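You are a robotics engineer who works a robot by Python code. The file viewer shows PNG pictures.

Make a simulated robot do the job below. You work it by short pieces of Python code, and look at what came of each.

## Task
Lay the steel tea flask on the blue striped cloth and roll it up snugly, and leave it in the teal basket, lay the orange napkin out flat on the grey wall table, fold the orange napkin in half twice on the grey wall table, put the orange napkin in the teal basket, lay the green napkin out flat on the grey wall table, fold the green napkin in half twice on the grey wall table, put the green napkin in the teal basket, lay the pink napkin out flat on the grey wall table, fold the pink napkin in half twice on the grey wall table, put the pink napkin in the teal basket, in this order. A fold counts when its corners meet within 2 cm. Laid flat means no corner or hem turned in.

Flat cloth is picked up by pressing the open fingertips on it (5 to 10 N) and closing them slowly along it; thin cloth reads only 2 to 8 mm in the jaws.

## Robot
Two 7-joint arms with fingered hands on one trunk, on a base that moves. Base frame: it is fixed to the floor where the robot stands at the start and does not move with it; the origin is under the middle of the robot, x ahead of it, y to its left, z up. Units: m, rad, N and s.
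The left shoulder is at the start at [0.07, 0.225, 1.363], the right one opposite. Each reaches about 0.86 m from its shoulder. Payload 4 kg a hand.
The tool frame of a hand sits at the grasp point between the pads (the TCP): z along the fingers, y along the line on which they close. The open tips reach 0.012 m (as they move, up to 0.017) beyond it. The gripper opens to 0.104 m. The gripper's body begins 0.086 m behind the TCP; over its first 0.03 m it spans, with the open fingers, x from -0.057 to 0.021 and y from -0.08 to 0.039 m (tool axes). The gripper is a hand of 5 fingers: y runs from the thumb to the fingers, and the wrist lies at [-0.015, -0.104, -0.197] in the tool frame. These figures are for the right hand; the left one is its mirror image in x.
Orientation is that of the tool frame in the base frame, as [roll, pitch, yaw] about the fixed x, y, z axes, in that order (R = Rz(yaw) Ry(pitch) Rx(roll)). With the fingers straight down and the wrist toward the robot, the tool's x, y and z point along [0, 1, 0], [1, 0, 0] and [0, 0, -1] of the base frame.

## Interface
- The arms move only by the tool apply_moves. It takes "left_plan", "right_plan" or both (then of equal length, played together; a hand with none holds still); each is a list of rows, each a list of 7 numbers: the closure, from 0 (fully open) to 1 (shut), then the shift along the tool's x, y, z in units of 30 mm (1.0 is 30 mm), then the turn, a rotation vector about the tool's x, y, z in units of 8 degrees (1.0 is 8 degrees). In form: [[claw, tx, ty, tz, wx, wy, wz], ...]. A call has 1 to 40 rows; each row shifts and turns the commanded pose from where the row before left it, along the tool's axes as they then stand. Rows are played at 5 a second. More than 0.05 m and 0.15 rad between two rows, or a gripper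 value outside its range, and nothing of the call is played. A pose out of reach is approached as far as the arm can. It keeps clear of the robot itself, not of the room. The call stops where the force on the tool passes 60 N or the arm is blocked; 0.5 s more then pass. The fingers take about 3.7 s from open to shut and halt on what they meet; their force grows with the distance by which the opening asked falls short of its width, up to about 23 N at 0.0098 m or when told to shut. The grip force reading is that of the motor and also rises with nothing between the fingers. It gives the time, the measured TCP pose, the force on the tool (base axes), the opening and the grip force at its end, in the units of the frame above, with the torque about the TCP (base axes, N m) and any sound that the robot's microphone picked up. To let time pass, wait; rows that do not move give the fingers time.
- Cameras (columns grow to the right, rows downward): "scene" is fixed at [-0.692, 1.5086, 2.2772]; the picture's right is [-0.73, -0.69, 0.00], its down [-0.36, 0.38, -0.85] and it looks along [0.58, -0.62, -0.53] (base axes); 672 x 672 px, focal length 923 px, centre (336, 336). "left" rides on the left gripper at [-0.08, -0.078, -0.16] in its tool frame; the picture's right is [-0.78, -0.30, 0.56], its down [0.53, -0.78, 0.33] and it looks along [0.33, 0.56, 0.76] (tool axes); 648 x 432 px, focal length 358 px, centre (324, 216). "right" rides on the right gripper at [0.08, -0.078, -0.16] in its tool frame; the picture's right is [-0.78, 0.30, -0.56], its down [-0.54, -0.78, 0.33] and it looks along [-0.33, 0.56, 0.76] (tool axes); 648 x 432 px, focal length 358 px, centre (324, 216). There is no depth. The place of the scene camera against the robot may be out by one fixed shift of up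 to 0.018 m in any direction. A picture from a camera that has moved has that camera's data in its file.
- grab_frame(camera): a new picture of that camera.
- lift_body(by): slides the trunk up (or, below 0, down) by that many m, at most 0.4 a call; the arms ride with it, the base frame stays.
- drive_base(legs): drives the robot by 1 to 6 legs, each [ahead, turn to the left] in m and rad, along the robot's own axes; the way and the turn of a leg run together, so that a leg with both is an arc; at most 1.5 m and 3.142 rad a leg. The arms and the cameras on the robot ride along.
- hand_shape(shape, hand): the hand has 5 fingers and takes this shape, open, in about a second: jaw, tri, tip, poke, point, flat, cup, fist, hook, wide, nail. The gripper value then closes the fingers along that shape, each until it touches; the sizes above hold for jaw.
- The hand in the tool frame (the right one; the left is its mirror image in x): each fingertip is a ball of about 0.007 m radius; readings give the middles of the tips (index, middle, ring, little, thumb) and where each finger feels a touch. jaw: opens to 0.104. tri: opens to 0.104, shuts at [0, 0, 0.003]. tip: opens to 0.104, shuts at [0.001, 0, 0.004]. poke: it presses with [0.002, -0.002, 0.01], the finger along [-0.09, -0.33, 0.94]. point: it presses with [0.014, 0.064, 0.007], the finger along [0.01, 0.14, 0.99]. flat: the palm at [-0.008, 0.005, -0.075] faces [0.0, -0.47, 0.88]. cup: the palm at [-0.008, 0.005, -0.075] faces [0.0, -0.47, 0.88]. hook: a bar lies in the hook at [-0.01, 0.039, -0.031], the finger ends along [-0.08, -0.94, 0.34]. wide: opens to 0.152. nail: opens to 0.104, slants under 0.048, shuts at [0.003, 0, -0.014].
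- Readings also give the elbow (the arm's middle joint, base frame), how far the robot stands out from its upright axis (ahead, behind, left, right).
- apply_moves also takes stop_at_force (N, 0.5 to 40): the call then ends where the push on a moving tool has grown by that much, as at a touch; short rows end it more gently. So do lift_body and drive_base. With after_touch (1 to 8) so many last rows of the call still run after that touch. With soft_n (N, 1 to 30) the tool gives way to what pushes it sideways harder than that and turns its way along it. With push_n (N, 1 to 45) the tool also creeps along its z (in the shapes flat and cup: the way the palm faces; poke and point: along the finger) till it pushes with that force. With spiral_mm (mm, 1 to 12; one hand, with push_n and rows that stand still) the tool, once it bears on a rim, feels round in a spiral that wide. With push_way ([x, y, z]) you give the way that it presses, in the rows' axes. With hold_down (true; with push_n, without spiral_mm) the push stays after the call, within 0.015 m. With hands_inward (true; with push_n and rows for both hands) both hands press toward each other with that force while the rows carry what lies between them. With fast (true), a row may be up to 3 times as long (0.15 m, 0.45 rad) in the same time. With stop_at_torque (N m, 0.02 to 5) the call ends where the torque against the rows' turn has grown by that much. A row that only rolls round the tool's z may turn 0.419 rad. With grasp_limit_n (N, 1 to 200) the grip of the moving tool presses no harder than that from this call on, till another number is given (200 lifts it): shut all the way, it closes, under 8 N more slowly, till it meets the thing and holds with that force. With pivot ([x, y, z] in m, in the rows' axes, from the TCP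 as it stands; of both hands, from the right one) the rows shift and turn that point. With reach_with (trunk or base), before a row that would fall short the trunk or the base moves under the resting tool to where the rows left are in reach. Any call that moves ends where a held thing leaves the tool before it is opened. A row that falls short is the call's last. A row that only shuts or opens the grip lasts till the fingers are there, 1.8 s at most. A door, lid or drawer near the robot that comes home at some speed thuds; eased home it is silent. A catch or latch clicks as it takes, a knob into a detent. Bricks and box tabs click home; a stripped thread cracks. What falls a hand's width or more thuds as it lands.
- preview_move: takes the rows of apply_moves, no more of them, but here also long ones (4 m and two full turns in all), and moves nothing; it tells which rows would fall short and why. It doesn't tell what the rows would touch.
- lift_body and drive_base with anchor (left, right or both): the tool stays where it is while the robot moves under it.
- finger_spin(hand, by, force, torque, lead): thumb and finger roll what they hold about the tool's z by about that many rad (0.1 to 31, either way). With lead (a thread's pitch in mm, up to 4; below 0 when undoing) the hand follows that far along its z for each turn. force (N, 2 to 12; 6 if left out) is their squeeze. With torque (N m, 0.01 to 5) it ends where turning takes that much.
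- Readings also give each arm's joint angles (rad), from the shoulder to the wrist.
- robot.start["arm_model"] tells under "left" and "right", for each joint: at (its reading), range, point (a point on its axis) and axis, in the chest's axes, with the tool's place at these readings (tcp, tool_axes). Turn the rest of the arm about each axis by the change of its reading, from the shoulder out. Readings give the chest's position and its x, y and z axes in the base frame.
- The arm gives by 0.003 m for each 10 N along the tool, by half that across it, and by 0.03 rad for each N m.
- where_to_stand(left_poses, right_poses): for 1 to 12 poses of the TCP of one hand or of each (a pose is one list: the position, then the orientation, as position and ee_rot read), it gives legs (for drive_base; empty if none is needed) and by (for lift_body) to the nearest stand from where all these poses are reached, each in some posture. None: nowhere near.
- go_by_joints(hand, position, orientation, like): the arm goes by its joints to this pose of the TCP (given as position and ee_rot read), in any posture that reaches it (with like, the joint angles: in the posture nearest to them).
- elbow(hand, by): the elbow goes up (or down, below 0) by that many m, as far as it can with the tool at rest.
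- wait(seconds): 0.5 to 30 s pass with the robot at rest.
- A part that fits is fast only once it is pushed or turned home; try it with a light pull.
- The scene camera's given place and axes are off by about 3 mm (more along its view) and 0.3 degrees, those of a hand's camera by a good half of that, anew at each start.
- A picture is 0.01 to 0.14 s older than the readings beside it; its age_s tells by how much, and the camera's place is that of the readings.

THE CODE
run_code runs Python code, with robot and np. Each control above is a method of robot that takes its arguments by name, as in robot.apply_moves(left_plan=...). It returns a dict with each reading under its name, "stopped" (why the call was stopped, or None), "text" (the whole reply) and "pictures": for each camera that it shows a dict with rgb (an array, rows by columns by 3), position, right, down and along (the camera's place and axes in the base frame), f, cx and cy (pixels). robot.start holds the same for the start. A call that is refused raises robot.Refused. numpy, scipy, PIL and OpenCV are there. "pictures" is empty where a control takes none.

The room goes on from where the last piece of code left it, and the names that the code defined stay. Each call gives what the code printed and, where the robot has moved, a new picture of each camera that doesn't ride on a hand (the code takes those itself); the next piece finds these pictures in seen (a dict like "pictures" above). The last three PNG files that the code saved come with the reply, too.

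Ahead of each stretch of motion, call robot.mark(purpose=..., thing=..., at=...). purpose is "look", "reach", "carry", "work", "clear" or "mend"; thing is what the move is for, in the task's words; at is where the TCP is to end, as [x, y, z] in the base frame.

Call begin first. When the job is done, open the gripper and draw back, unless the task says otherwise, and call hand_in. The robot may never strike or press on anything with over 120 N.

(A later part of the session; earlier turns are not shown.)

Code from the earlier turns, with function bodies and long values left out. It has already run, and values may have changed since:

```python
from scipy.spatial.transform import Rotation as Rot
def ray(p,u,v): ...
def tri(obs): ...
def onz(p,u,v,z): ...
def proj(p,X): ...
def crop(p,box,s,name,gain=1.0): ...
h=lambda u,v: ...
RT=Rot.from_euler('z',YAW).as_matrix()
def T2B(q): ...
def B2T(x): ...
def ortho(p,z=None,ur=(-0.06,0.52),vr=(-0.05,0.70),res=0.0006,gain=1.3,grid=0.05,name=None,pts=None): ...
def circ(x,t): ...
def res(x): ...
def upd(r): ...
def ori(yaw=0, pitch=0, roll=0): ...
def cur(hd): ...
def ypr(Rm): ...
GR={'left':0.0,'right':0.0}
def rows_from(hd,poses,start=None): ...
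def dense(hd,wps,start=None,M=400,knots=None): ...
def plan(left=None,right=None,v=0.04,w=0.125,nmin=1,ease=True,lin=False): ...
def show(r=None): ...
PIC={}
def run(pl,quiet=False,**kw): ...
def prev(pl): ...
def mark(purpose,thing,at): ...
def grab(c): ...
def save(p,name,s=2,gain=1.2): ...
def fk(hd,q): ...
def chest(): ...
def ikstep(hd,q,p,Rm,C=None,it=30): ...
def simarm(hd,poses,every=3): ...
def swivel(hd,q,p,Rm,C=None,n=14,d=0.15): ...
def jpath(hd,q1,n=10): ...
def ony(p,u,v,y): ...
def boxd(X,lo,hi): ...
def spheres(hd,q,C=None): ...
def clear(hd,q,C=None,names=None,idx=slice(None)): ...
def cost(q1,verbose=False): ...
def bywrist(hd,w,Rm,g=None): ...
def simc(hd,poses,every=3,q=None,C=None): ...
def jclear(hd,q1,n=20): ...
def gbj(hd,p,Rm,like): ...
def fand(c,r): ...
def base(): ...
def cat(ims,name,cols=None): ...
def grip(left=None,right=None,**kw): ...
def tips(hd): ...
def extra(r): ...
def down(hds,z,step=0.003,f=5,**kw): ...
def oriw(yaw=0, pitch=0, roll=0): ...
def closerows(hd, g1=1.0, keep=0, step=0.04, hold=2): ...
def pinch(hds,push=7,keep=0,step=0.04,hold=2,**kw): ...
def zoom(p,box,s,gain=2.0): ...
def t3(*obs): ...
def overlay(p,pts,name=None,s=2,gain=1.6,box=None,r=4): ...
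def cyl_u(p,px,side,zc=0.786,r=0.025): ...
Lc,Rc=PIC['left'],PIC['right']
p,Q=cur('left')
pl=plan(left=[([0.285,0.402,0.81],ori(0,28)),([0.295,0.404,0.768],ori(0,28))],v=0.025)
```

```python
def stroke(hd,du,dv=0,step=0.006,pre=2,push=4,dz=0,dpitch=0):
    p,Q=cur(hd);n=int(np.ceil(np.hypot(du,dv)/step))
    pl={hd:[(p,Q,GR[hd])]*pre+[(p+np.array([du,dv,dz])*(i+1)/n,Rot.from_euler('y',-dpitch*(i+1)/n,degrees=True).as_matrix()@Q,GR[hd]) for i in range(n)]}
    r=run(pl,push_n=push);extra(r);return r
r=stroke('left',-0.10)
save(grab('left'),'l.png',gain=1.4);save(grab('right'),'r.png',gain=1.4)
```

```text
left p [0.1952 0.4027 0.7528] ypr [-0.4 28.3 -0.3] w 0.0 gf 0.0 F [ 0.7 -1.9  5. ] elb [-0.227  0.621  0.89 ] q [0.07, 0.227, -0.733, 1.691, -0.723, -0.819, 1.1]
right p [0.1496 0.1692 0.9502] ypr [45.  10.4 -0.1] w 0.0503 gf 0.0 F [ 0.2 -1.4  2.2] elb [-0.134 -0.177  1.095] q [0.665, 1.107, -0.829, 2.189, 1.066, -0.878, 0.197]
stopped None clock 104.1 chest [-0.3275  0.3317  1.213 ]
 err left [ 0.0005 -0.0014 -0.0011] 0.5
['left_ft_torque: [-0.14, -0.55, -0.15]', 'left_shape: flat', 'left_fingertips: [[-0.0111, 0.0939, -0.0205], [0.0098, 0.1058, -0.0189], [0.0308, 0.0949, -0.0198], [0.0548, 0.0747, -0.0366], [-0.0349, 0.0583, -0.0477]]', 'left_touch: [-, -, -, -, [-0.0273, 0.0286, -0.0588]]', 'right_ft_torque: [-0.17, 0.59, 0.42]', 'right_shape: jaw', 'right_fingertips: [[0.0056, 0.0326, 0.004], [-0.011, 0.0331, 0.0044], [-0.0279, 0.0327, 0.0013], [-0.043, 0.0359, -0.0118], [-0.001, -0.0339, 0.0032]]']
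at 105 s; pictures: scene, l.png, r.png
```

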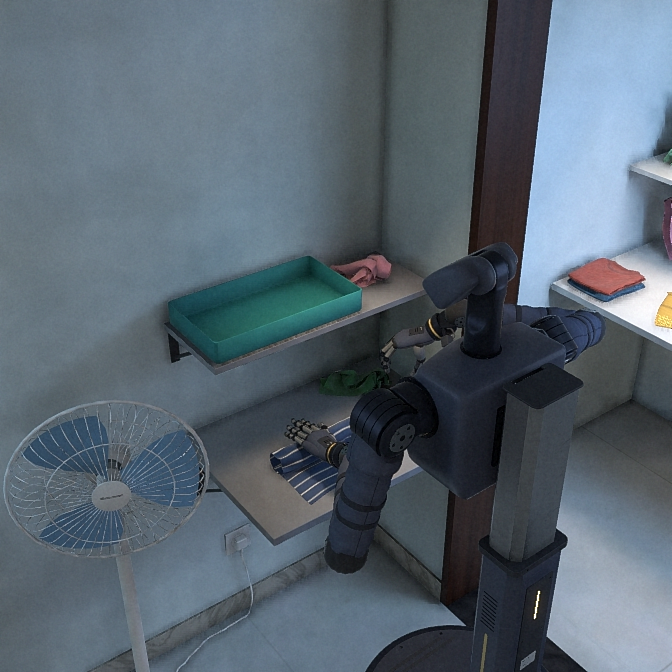

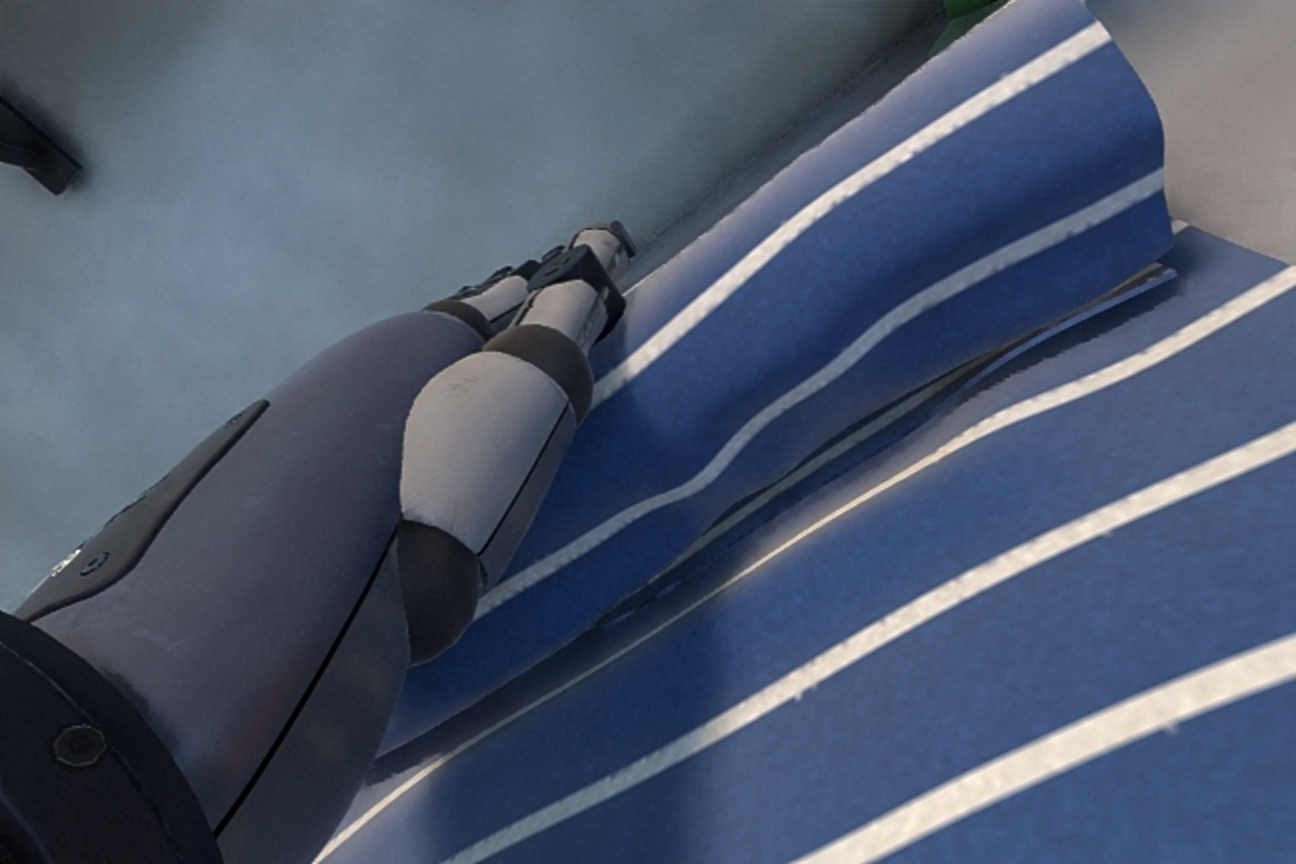

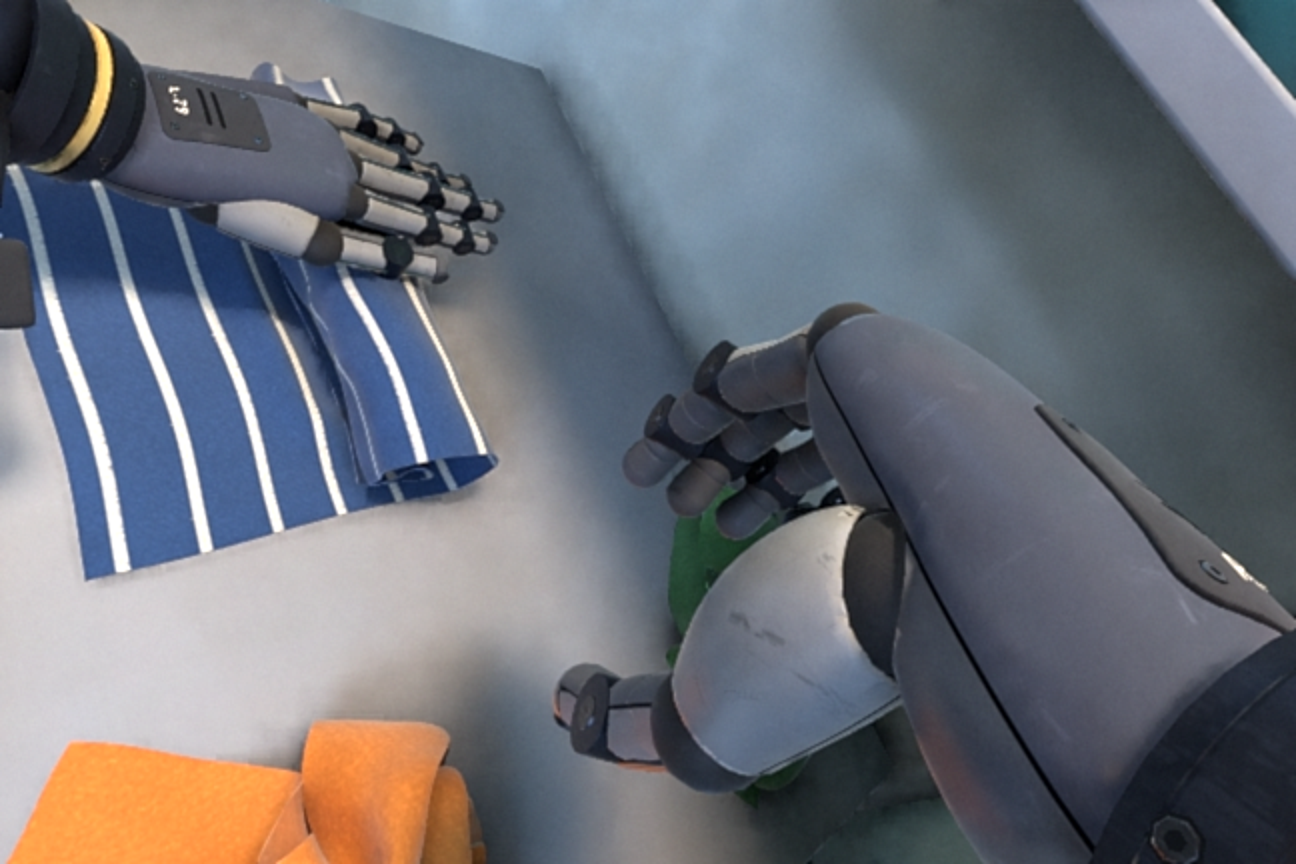

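```python
r=stroke('left',-0.115,pre=0)
save(grab('left'),'l.png',gain=1.4);save(grab('right'),'r.png',gain=1.4)
```

```text
left p [0.0802 0.4047 0.7484] ypr [-0.3 28.8  0.3] w 0.0 gf 0.0 F [ 1.8 -0.5  3.3] elb [-0.327  0.636  0.898] q [-0.243, 0.284, -0.761, 1.918, -0.983, -0.848, 1.192]
right p [0.1499 0.1695 0.95  ] ypr [45.  10.3 -0.1] w 0.0503 gf 0.0 F [ 0.2 -1.8  1.3] elb [-0.134 -0.177  1.095] q [0.665, 1.107, -0.829, 2.189, 1.066, -0.878, 0.197]
stopped None clock 109.4 chest [-0.3271  0.3319  1.2129]
 err left [ 0.0001  0.002  -0.0044] 0.8
['left_ft_torque: [0.07, -0.66, -0.1]', 'left_shape: flat', 'left_fingertips: [[-0.0126, 0.0987, -0.0264], [0.0106, 0.1064, -0.0214], [0.0328, 0.099, -0.025], [0.0548, 0.0747, -0.0366], [-0.0396, 0.0562, -0.0464]]', 'right_ft_torque: [-0.24, 0.37, 0.37]', 'right_shape: jaw', 'right_fingertips: [[0.0056, 0.0326, 0.004], [-0.011, 0.0331, 0.0044], [-0.0279, 0.0327, 0.0013], [-0.043, 0.0359, -0.0118], [-0.001, -0.0339, 0.0032]]']
at 111 s; pictures: scene, l.png, r.png
```

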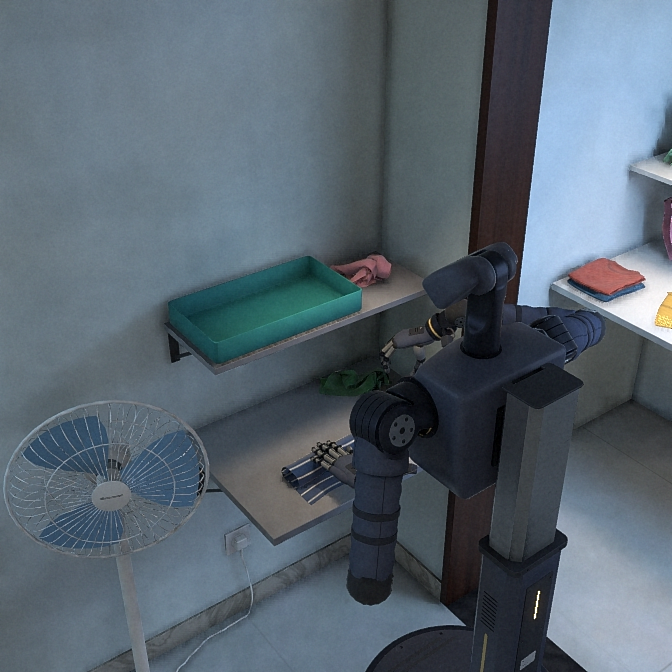

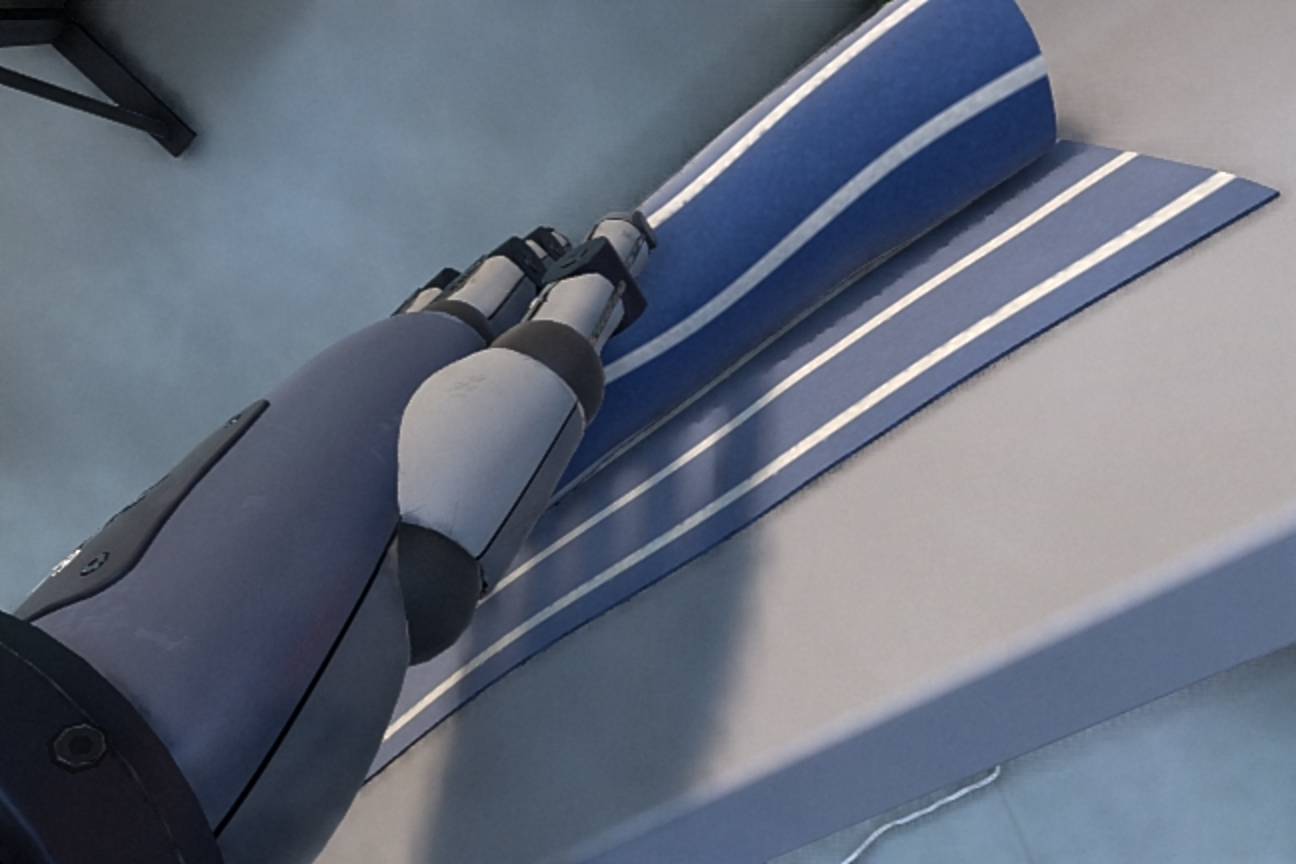

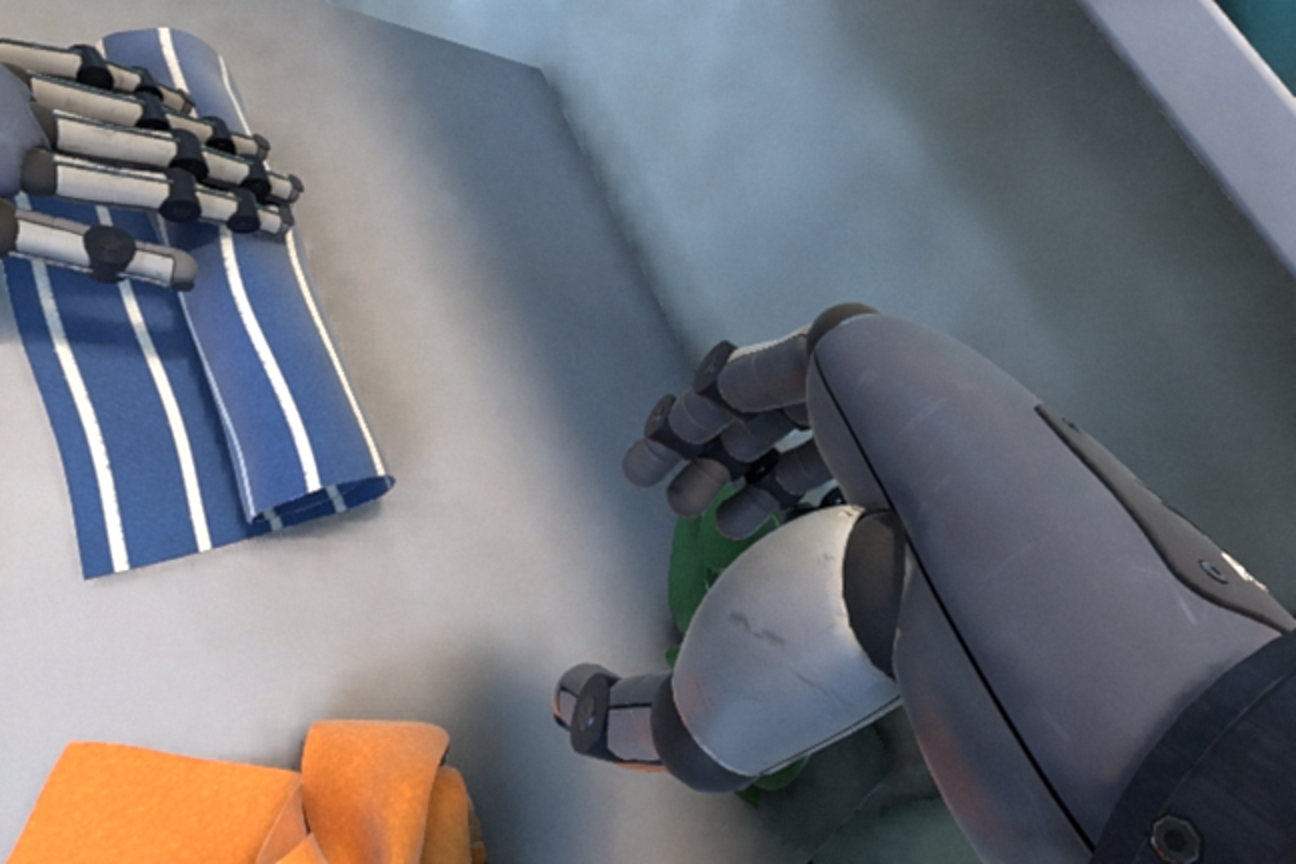

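```python
p,Q=cur('left')
pl=plan(left=[([p[0]+0.003,0.404,0.772],ori(0,28)),([0.125,0.404,0.785],ori(0,28)),([0.168,0.404,0.778],ori(0,28)),([0.172,0.404,0.762],ori(0,28))],v=0.025)
mark('work','blue striped cloth',[0.01,0.404,0.75])
r=run(pl,quiet=True)
Rb=grab('right')
r=stroke('left',-0.11,pre=4)
save(Rb,'r0.png',gain=1.3);save(grab('left'),'l.png',gain=1.3);save(grab('right'),'r.png',gain=1.3)
```

```text
left p [0.0615 0.4033 0.7537] ypr [ 0.1 27.8 -0.5] w 0.096 gf 0.0 F [ 1.7 -1.3  2.5] elb [-0.35   0.631  0.902] q [-0.312, 0.267, -0.735, 1.97, -0.99, -0.84, 1.155]
right p [0.1498 0.1694 0.9501] ypr [45.  10.4 -0.1] w 0.0503 gf 0.1 F [ 1.3 -2.1  1.4] elb [-0.134 -0.177  1.094] q [0.667, 1.107, -0.829, 2.189, 1.068, -0.878, 0.197]
stopped None clock 117.5 chest [-0.3271  0.3318  1.2126]
 err left [ 0.0008 -0.0012 -0.0046] 0.7
['left_ft_torque: [-0.11, -0.26, -0.25]', 'left_shape: flat', 'left_fingertips: [[-0.0112, 0.0953, -0.0248], [0.0111, 0.1062, -0.0194], [0.0327, 0.0979, -0.0236], [0.0546, 0.0759, -0.0358], [-0.0406, 0.0577, -0.0468]]', 'right_ft_torque: [0.03, 0.59, 0.46]', 'right_shape: jaw', 'right_fingertips: [[0.0056, 0.0326, 0.004], [-0.011, 0.0331, 0.0044], [-0.0279, 0.0327, 0.0013], [-0.043, 0.0359, -0.0118], [-0.001, -0.0339, 0.0032]]']
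at 118 s; pictures: scene, r0.png, l.png, r.png
```

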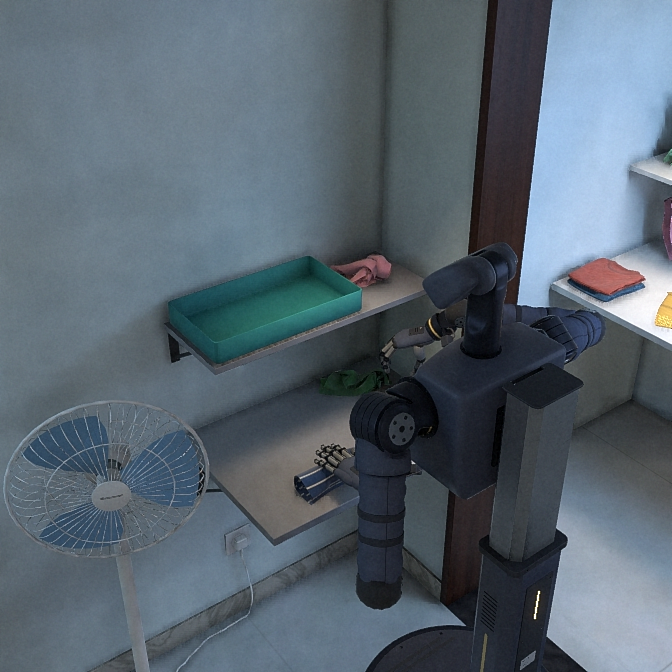

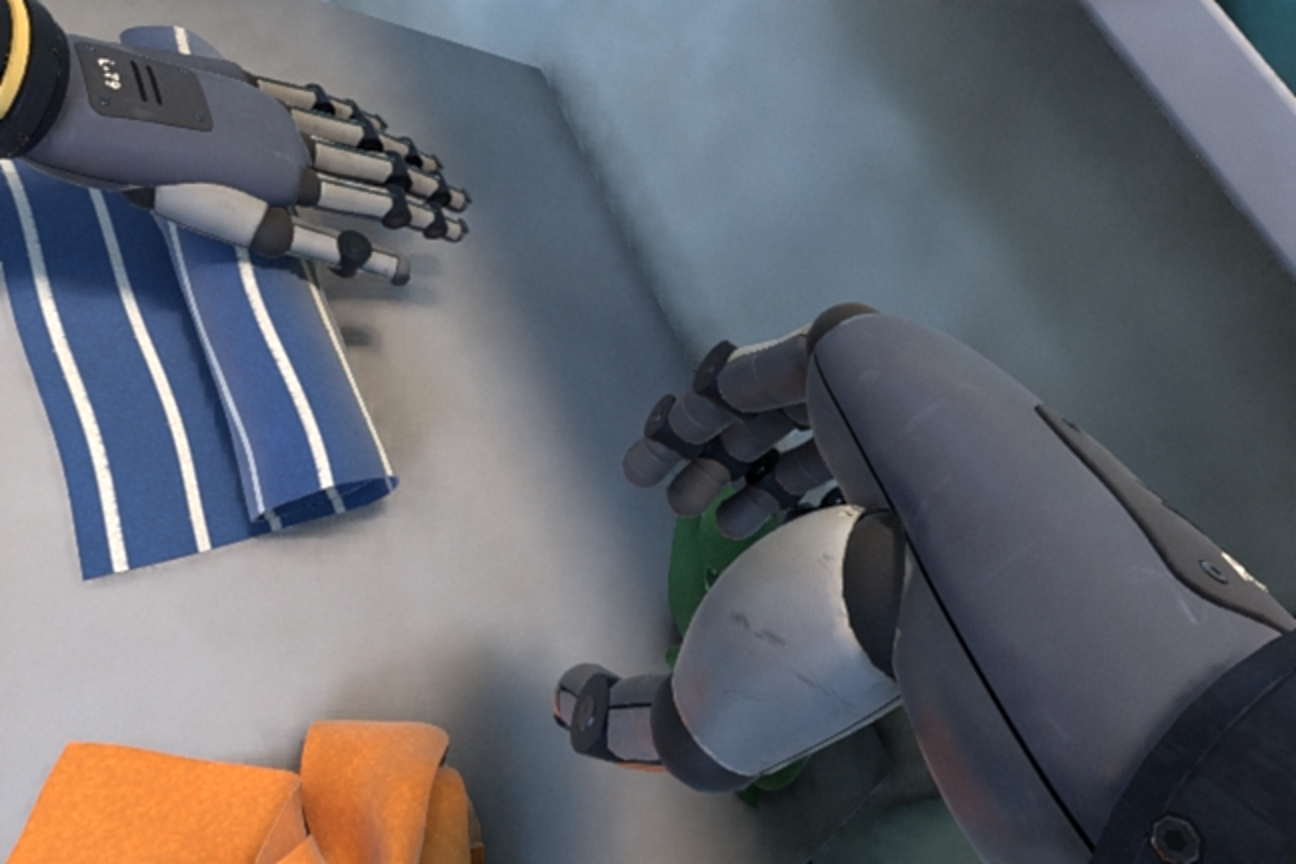

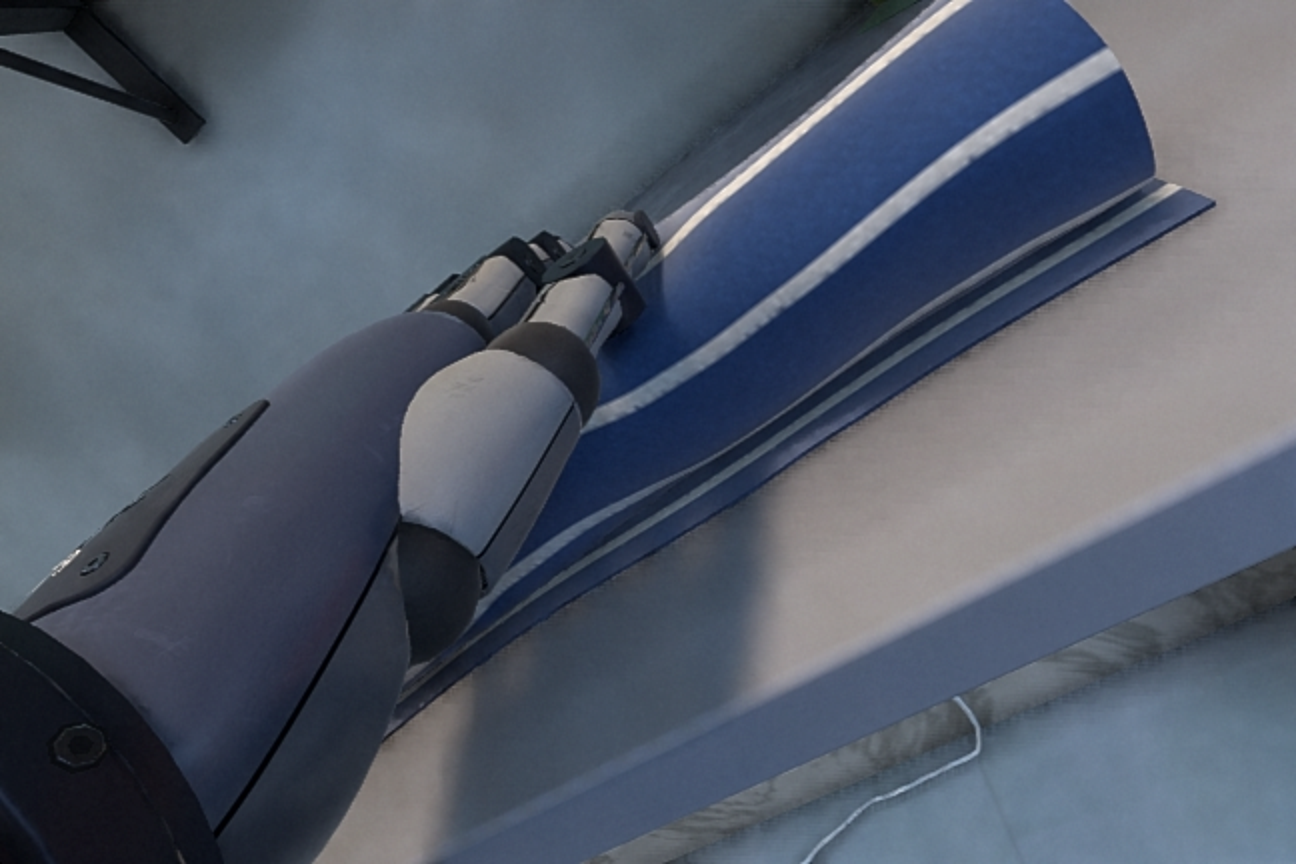

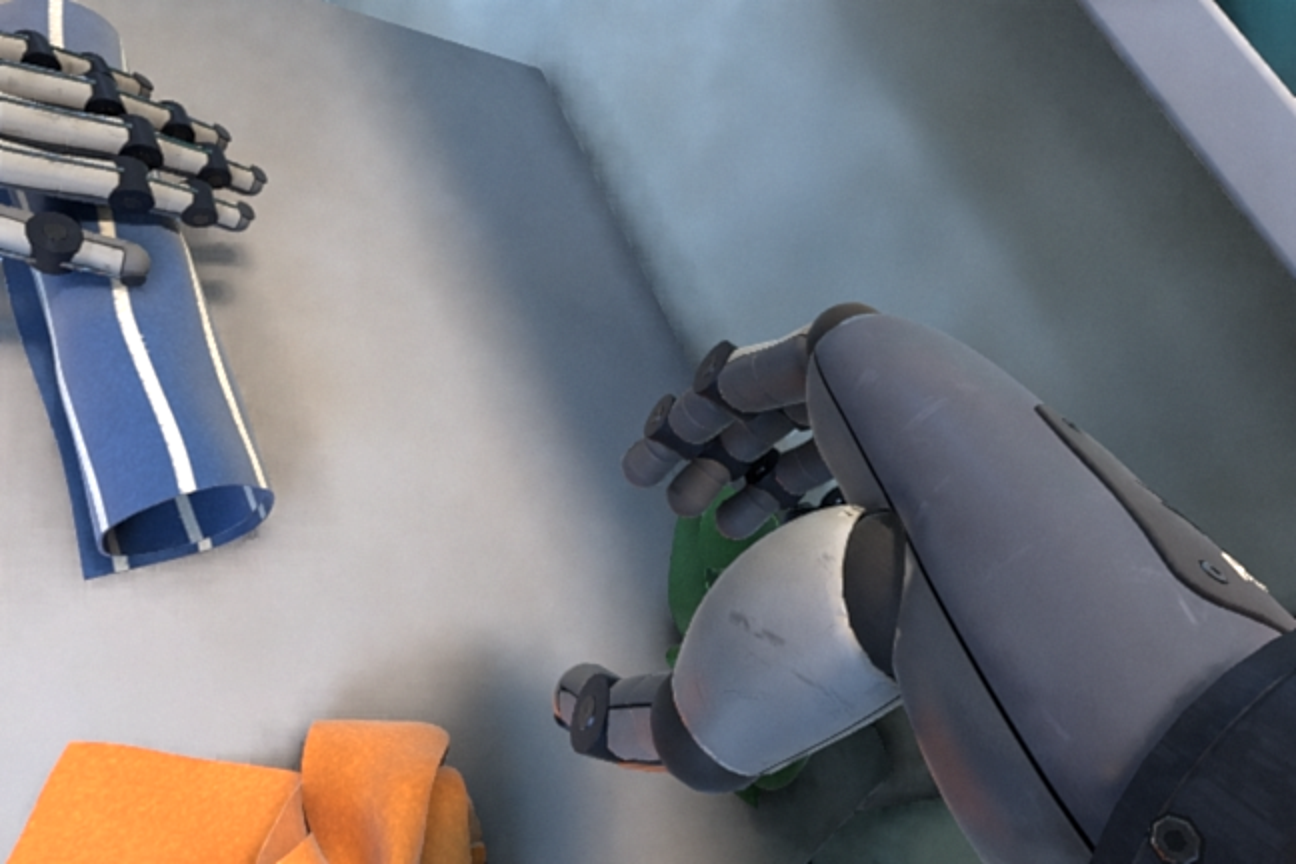

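```python
r=stroke('left',-0.058,pre=0,push=3.5)
save(grab('left'),'l.png',gain=1.3);save(grab('right'),'r.png',gain=1.3)
```

```text
left p [0.0038 0.4039 0.7504] ypr [ 0.1 28.1  0.3] w 0.0 gf 0.1 F [0.7 0.5 4.8] elb [-0.397  0.637  0.921] q [-0.469, 0.293, -0.764, 2.021, -1.183, -0.834, 1.265]
right p [0.1497 0.1694 0.9501] ypr [45.  10.4 -0.1] w 0.0503 gf 0.1 F [ 0.8 -2.1  1.6] elb [-0.134 -0.177  1.094] q [0.667, 1.107, -0.829, 2.189, 1.068, -0.878, 0.197]
stopped None clock 120.0 chest [-0.3272  0.3317  1.2126]
 err left [ 0.0003  0.0005 -0.0033] 0.8
['left_ft_torque: [0.06, -0.57, -0.32]', 'left_shape: flat', 'left_fingertips: [[-0.012, 0.0987, -0.0259], [0.0111, 0.1062, -0.0194], [0.0334, 0.0978, -0.0251], [0.0546, 0.0749, -0.0364], [-0.0406, 0.0577, -0.0468]]', 'right_ft_torque: [-0.02, 0.37, 0.43]', 'right_shape: jaw', 'right_fingertips: [[0.0056, 0.0326, 0.004], [-0.011, 0.0331, 0.0044], [-0.0279, 0.0327, 0.0013], [-0.043, 0.0359, -0.0118], [-0.001, -0.0339, 0.0032]]']
at 120 s; pictures: scene, l.png, r.png
```

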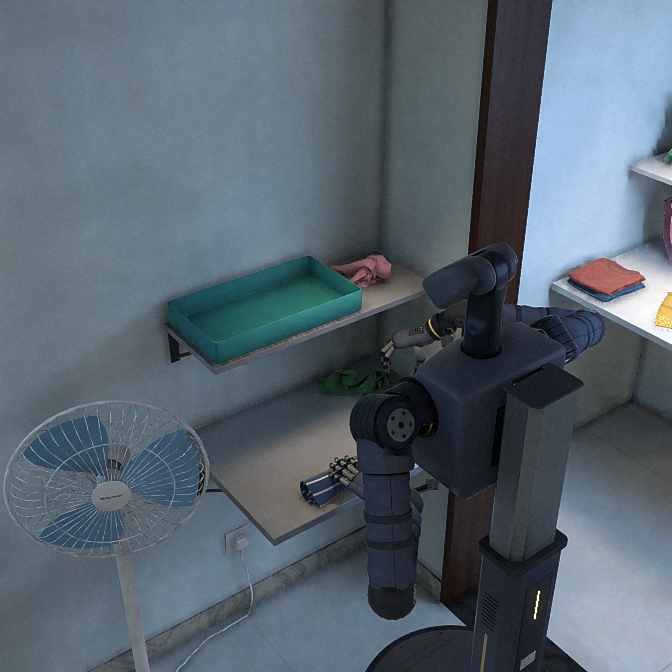

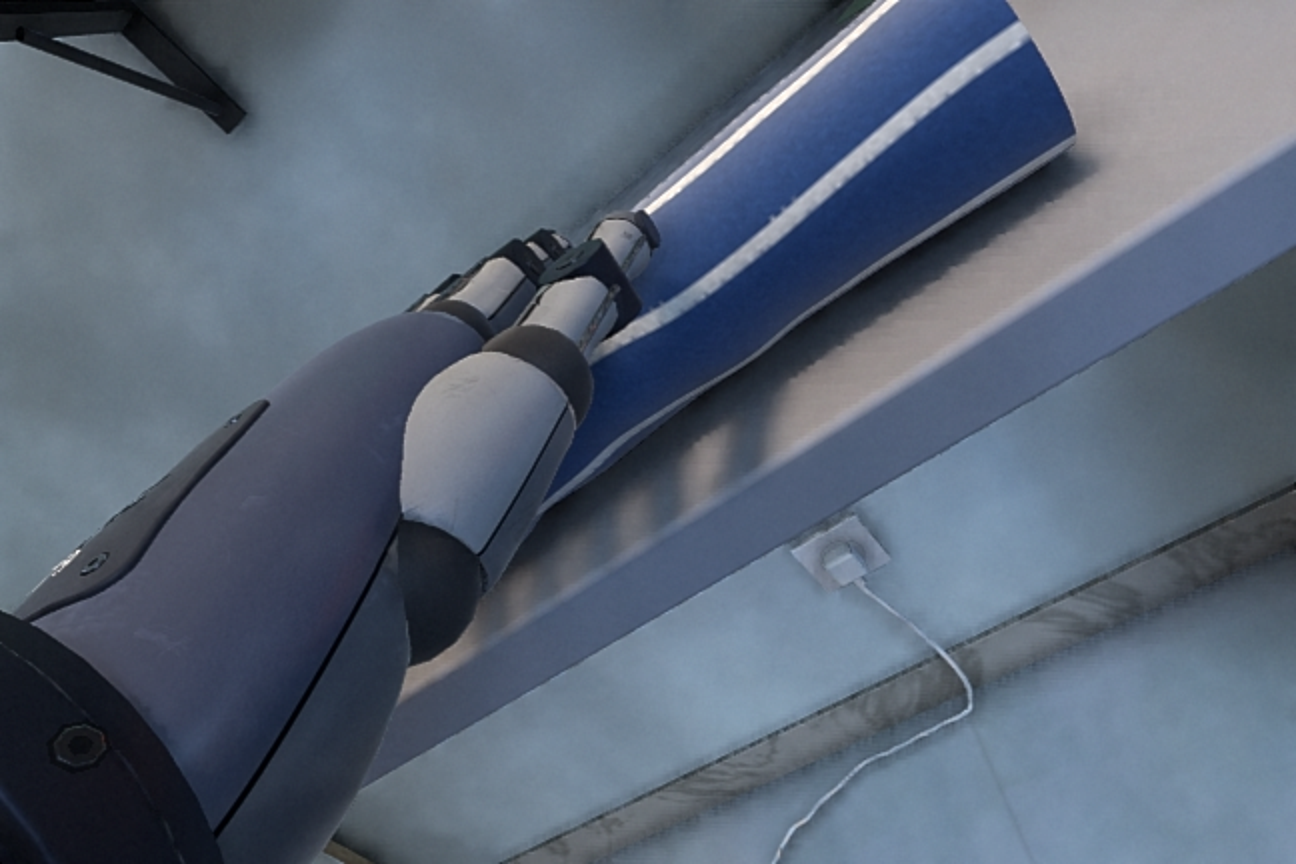

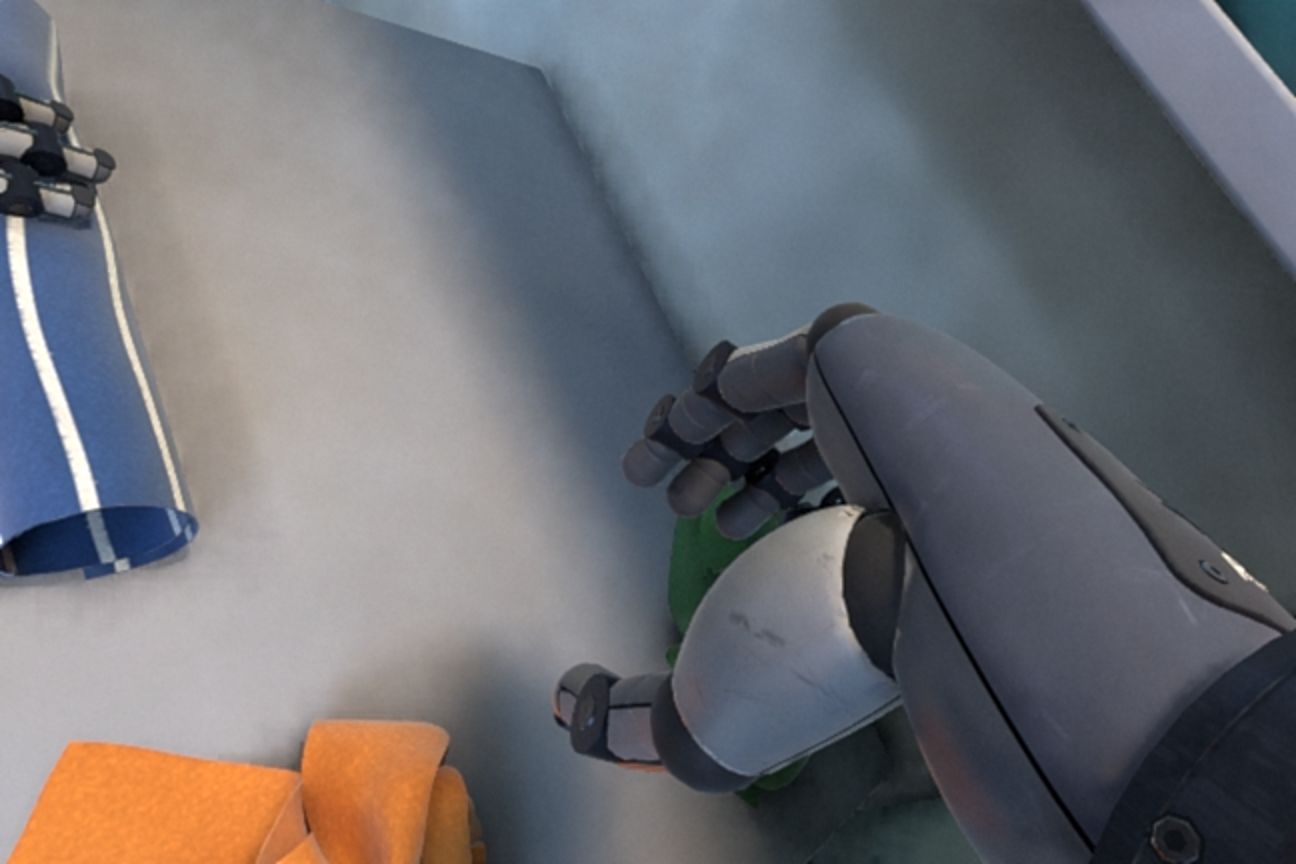

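```python
p,Q=cur('left')
mark('clear','blue striped cloth',[0.06,0.39,0.85])
r=run({'left':[(p+[0,0,0.003*(i+1)],Q,0) for i in range(5)]+[(p+[0,0,0.015],Q,0)]*2},quiet=True)
Ra=PIC['right'];Rb=grab('right')
d=np.abs(Ra['rgb'][130:300,0:120].astype(float)-Rb['rgb'][130:300,0:120]).mean();print('change',d)
show()
cat([zoom(Ra,(0,0,200,320),3,1.2),zoom(Rb,(0,0,200,320),3,1.2)],'z.png')
```

```text
change 21.83517973856209
left p [0.0041 0.4043 0.7621] ypr [ 0.1 27.3 -0.2] w 0.0 gf 0.1 F [ 0.7 -0.6 -2.5] elb [-0.397  0.638  0.922] q [-0.475, 0.297, -0.763, 2.07, -1.126, -0.853, 1.204]
right p [0.1503 0.1695 0.95  ] ypr [45.  10.3 -0.1] w 0.0503 gf 0.1 F [ 1.2 -2.   1.7] elb [-0.133 -0.177  1.094] q [0.667, 1.107, -0.829, 2.189, 1.068, -0.878, 0.197]
stopped None clock 121.7 chest [-0.3267  0.332   1.2126]
at 122 s; pictures: scene, z.png
```

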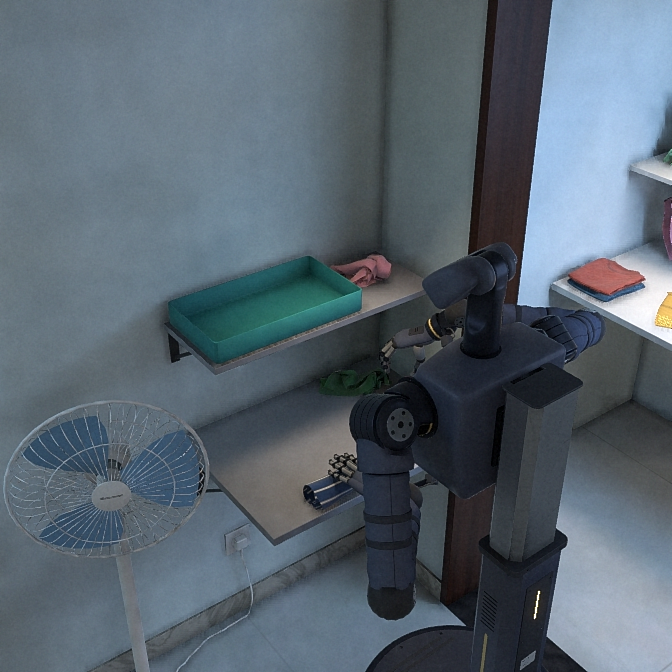

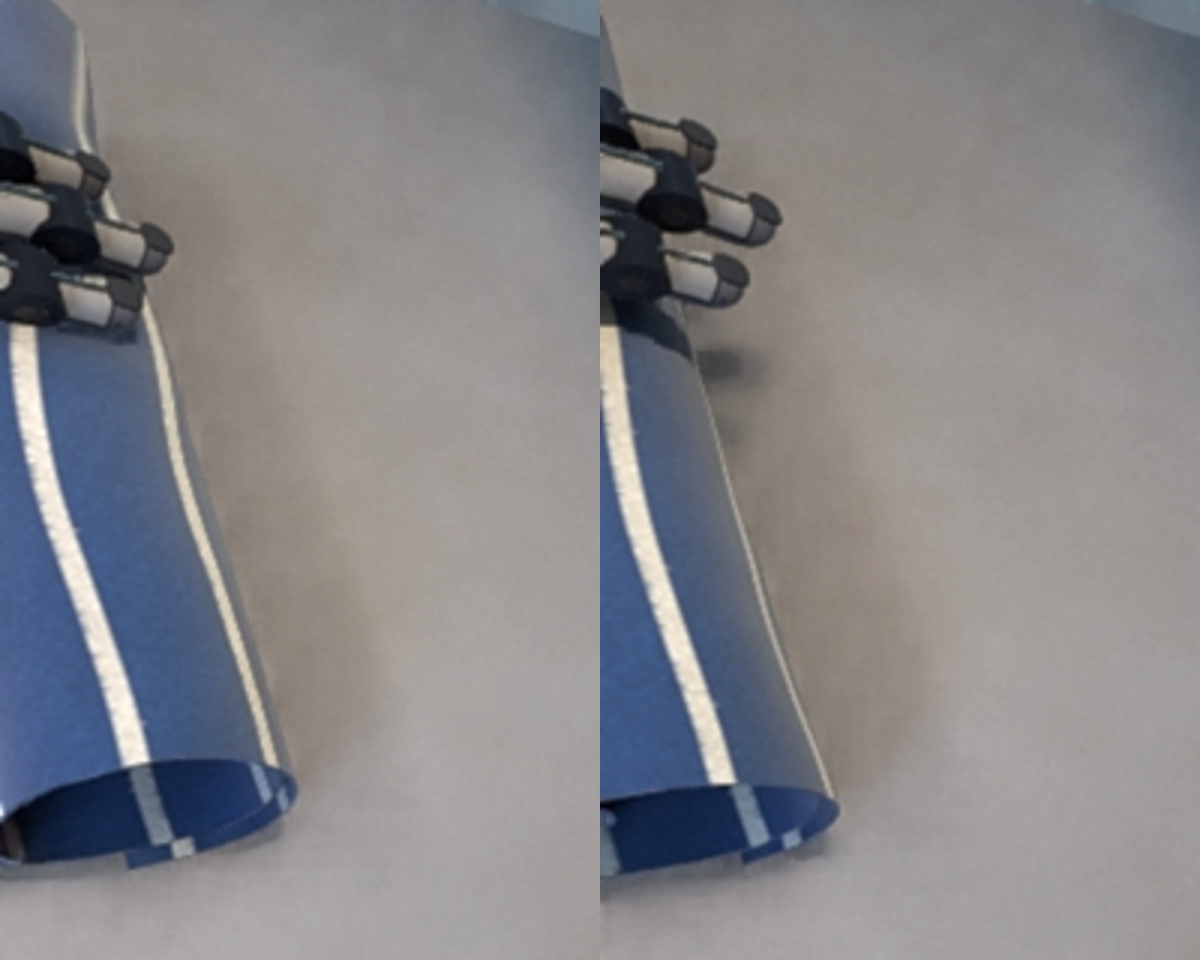

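```python
Rc=grab('right');Lc=grab('left');Sc=grab('scene')
print(np.abs(Rc['rgb'][130:300,0:120].astype(float)-Rb['rgb'][130:300,0:120]).mean())
save(Lc,'l.png',gain=1.3);save(Rc,'r.png',gain=1.3);crop(Sc,(280,430,400,540),8,'s.png',1.6);print(tips('left'))
```

```text
11.355490196078431
[[0.0787 0.3923 0.8273]
 [0.0896 0.4157 0.828 ]
 [0.0797 0.4371 0.8284]
 [0.0547 0.4596 0.8249]
 [0.034  0.364  0.8303]]
at 122 s; pictures: l.png, r.png, s.png
```

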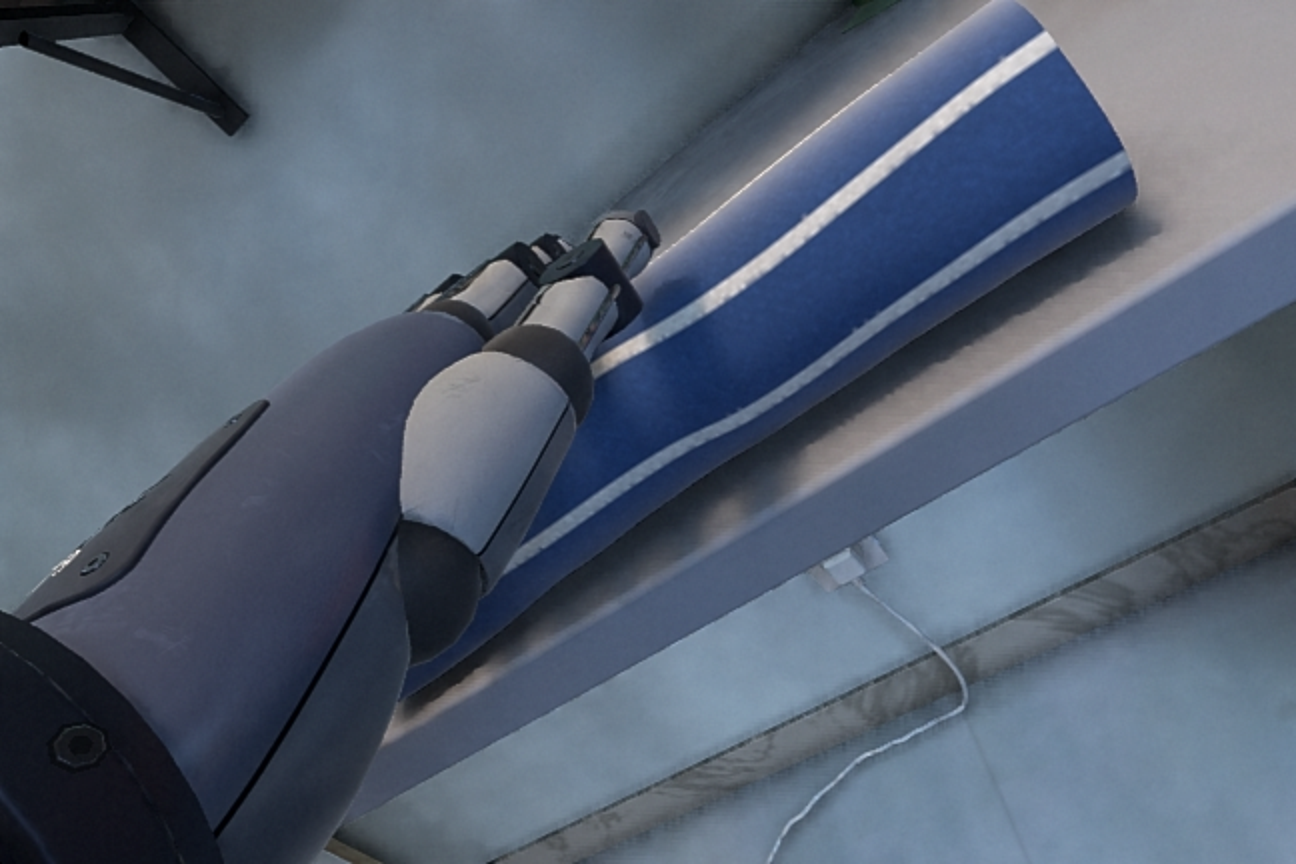

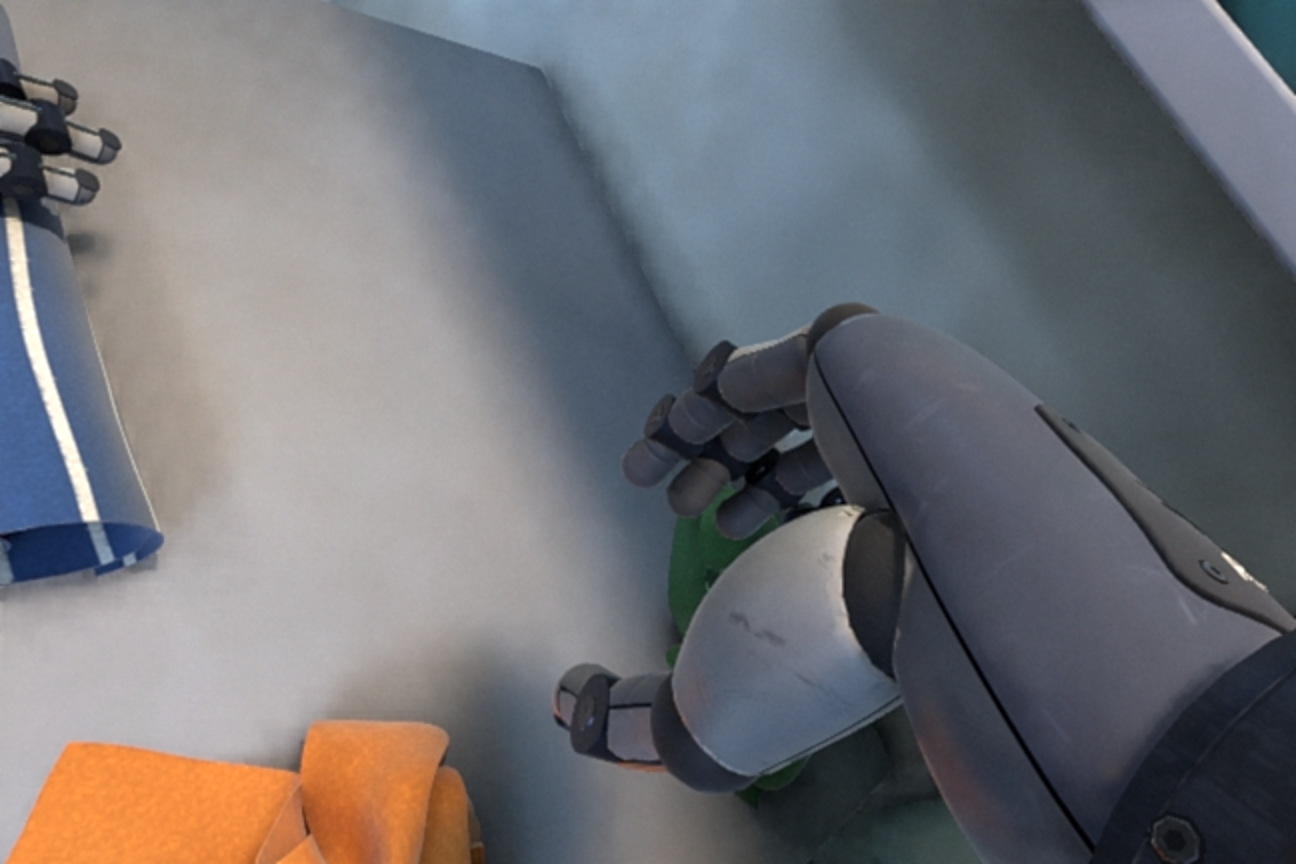

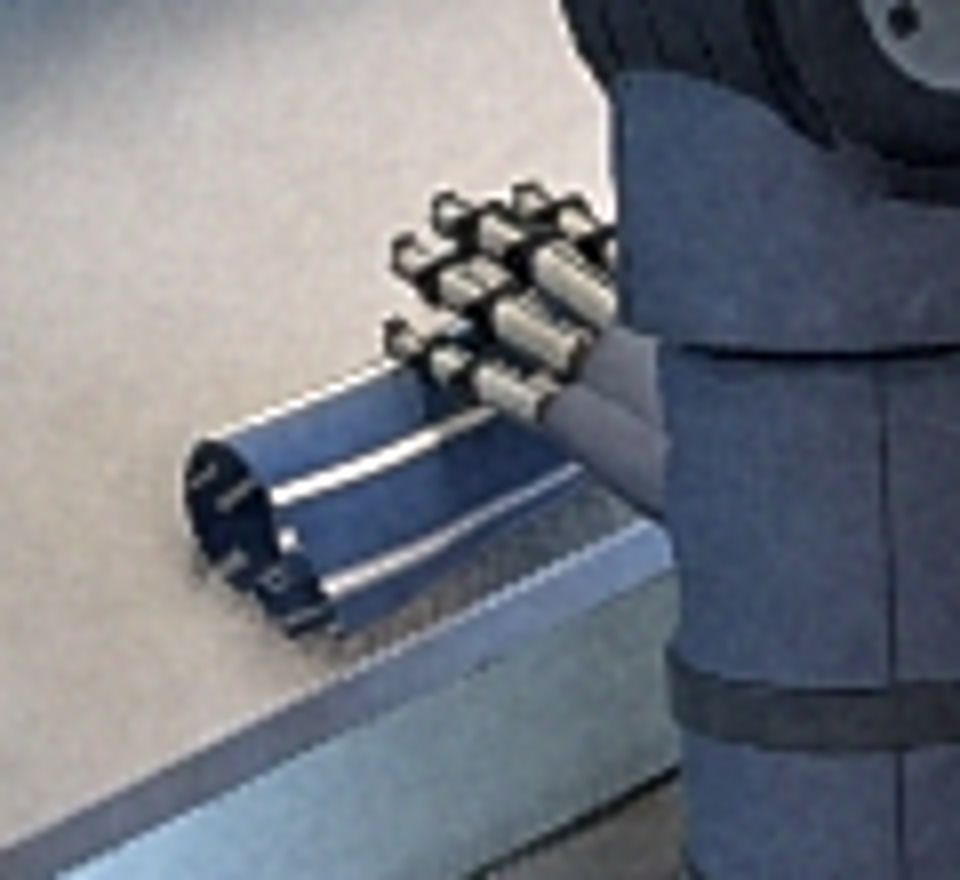

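```python
def tangent(p,px):
    o,d=ray(p,*px);o=B2T(o);d=d@RT;a=d[[0,2]]/np.linalg.norm(d[[0,2]]);return o,d,a
for rr in(0.027,0.029):
    print('r',rr)
    print(' far L',[cyl_u(Lc,h(*px),1,zc=0.761+rr,r=rr) for px in[(660,260),(800,143),(950,33)]])
    print(' near L',[cyl_u(Lc,h(*px),-1,zc=0.761+rr,r=rr) for px in[(420,688),(560,580),(700,478),(900,350),(1120,218)]])
    print(' far R',[cyl_u(Rc,h(*px),1,zc=0.761+rr,r=rr) for px in[(10,25),(70,245),(110,395),(155,510)]])
```

```text
r 0.027
 far L [(np.float64(0.0487), np.float64(0.364)), (np.float64(0.0544), np.float64(0.317)), (np.float64(0.049), np.float64(0.276))]
 near L [(np.float64(0.0251), np.float64(0.5)), (np.float64(0.0349), np.float64(0.442)), (np.float64(0.041), np.float64(0.389)), (np.float64(0.0413), np.float64(0.325)), (np.float64(0.0384), np.float64(0.271))]
 far R [(np.float64(0.0498), np.float64(0.515)), (np.float64(0.0507), np.float64(0.391)), (np.float64(0.051), np.float64(0.32)), (np.float64(0.0555), np.float64(0.269))]
r 0.029
 far L [(np.float64(0.0344), np.float64(0.361)), (np.float64(0.0397), np.float64(0.317)), (np.float64(0.0347), np.float64(0.279))]
 near L [(np.float64(0.0258), np.float64(0.499)), (np.float64(0.0355), np.float64(0.441)), (np.float64(0.0416), np.float64(0.389)), (np.float64(0.0418), np.float64(0.325)), (np.float64(0.039), np.float64(0.271))]
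 far R [(np.float64(0.0474), np.float64(0.512)), (np.float64(0.0483), np.float64(0.39)), (np.float64(0.0486), np.float64(0.318)), (np.float64(0.0531), np.float64(0.268))]
at 122 s; pictures: none, as the robot has not moved
```

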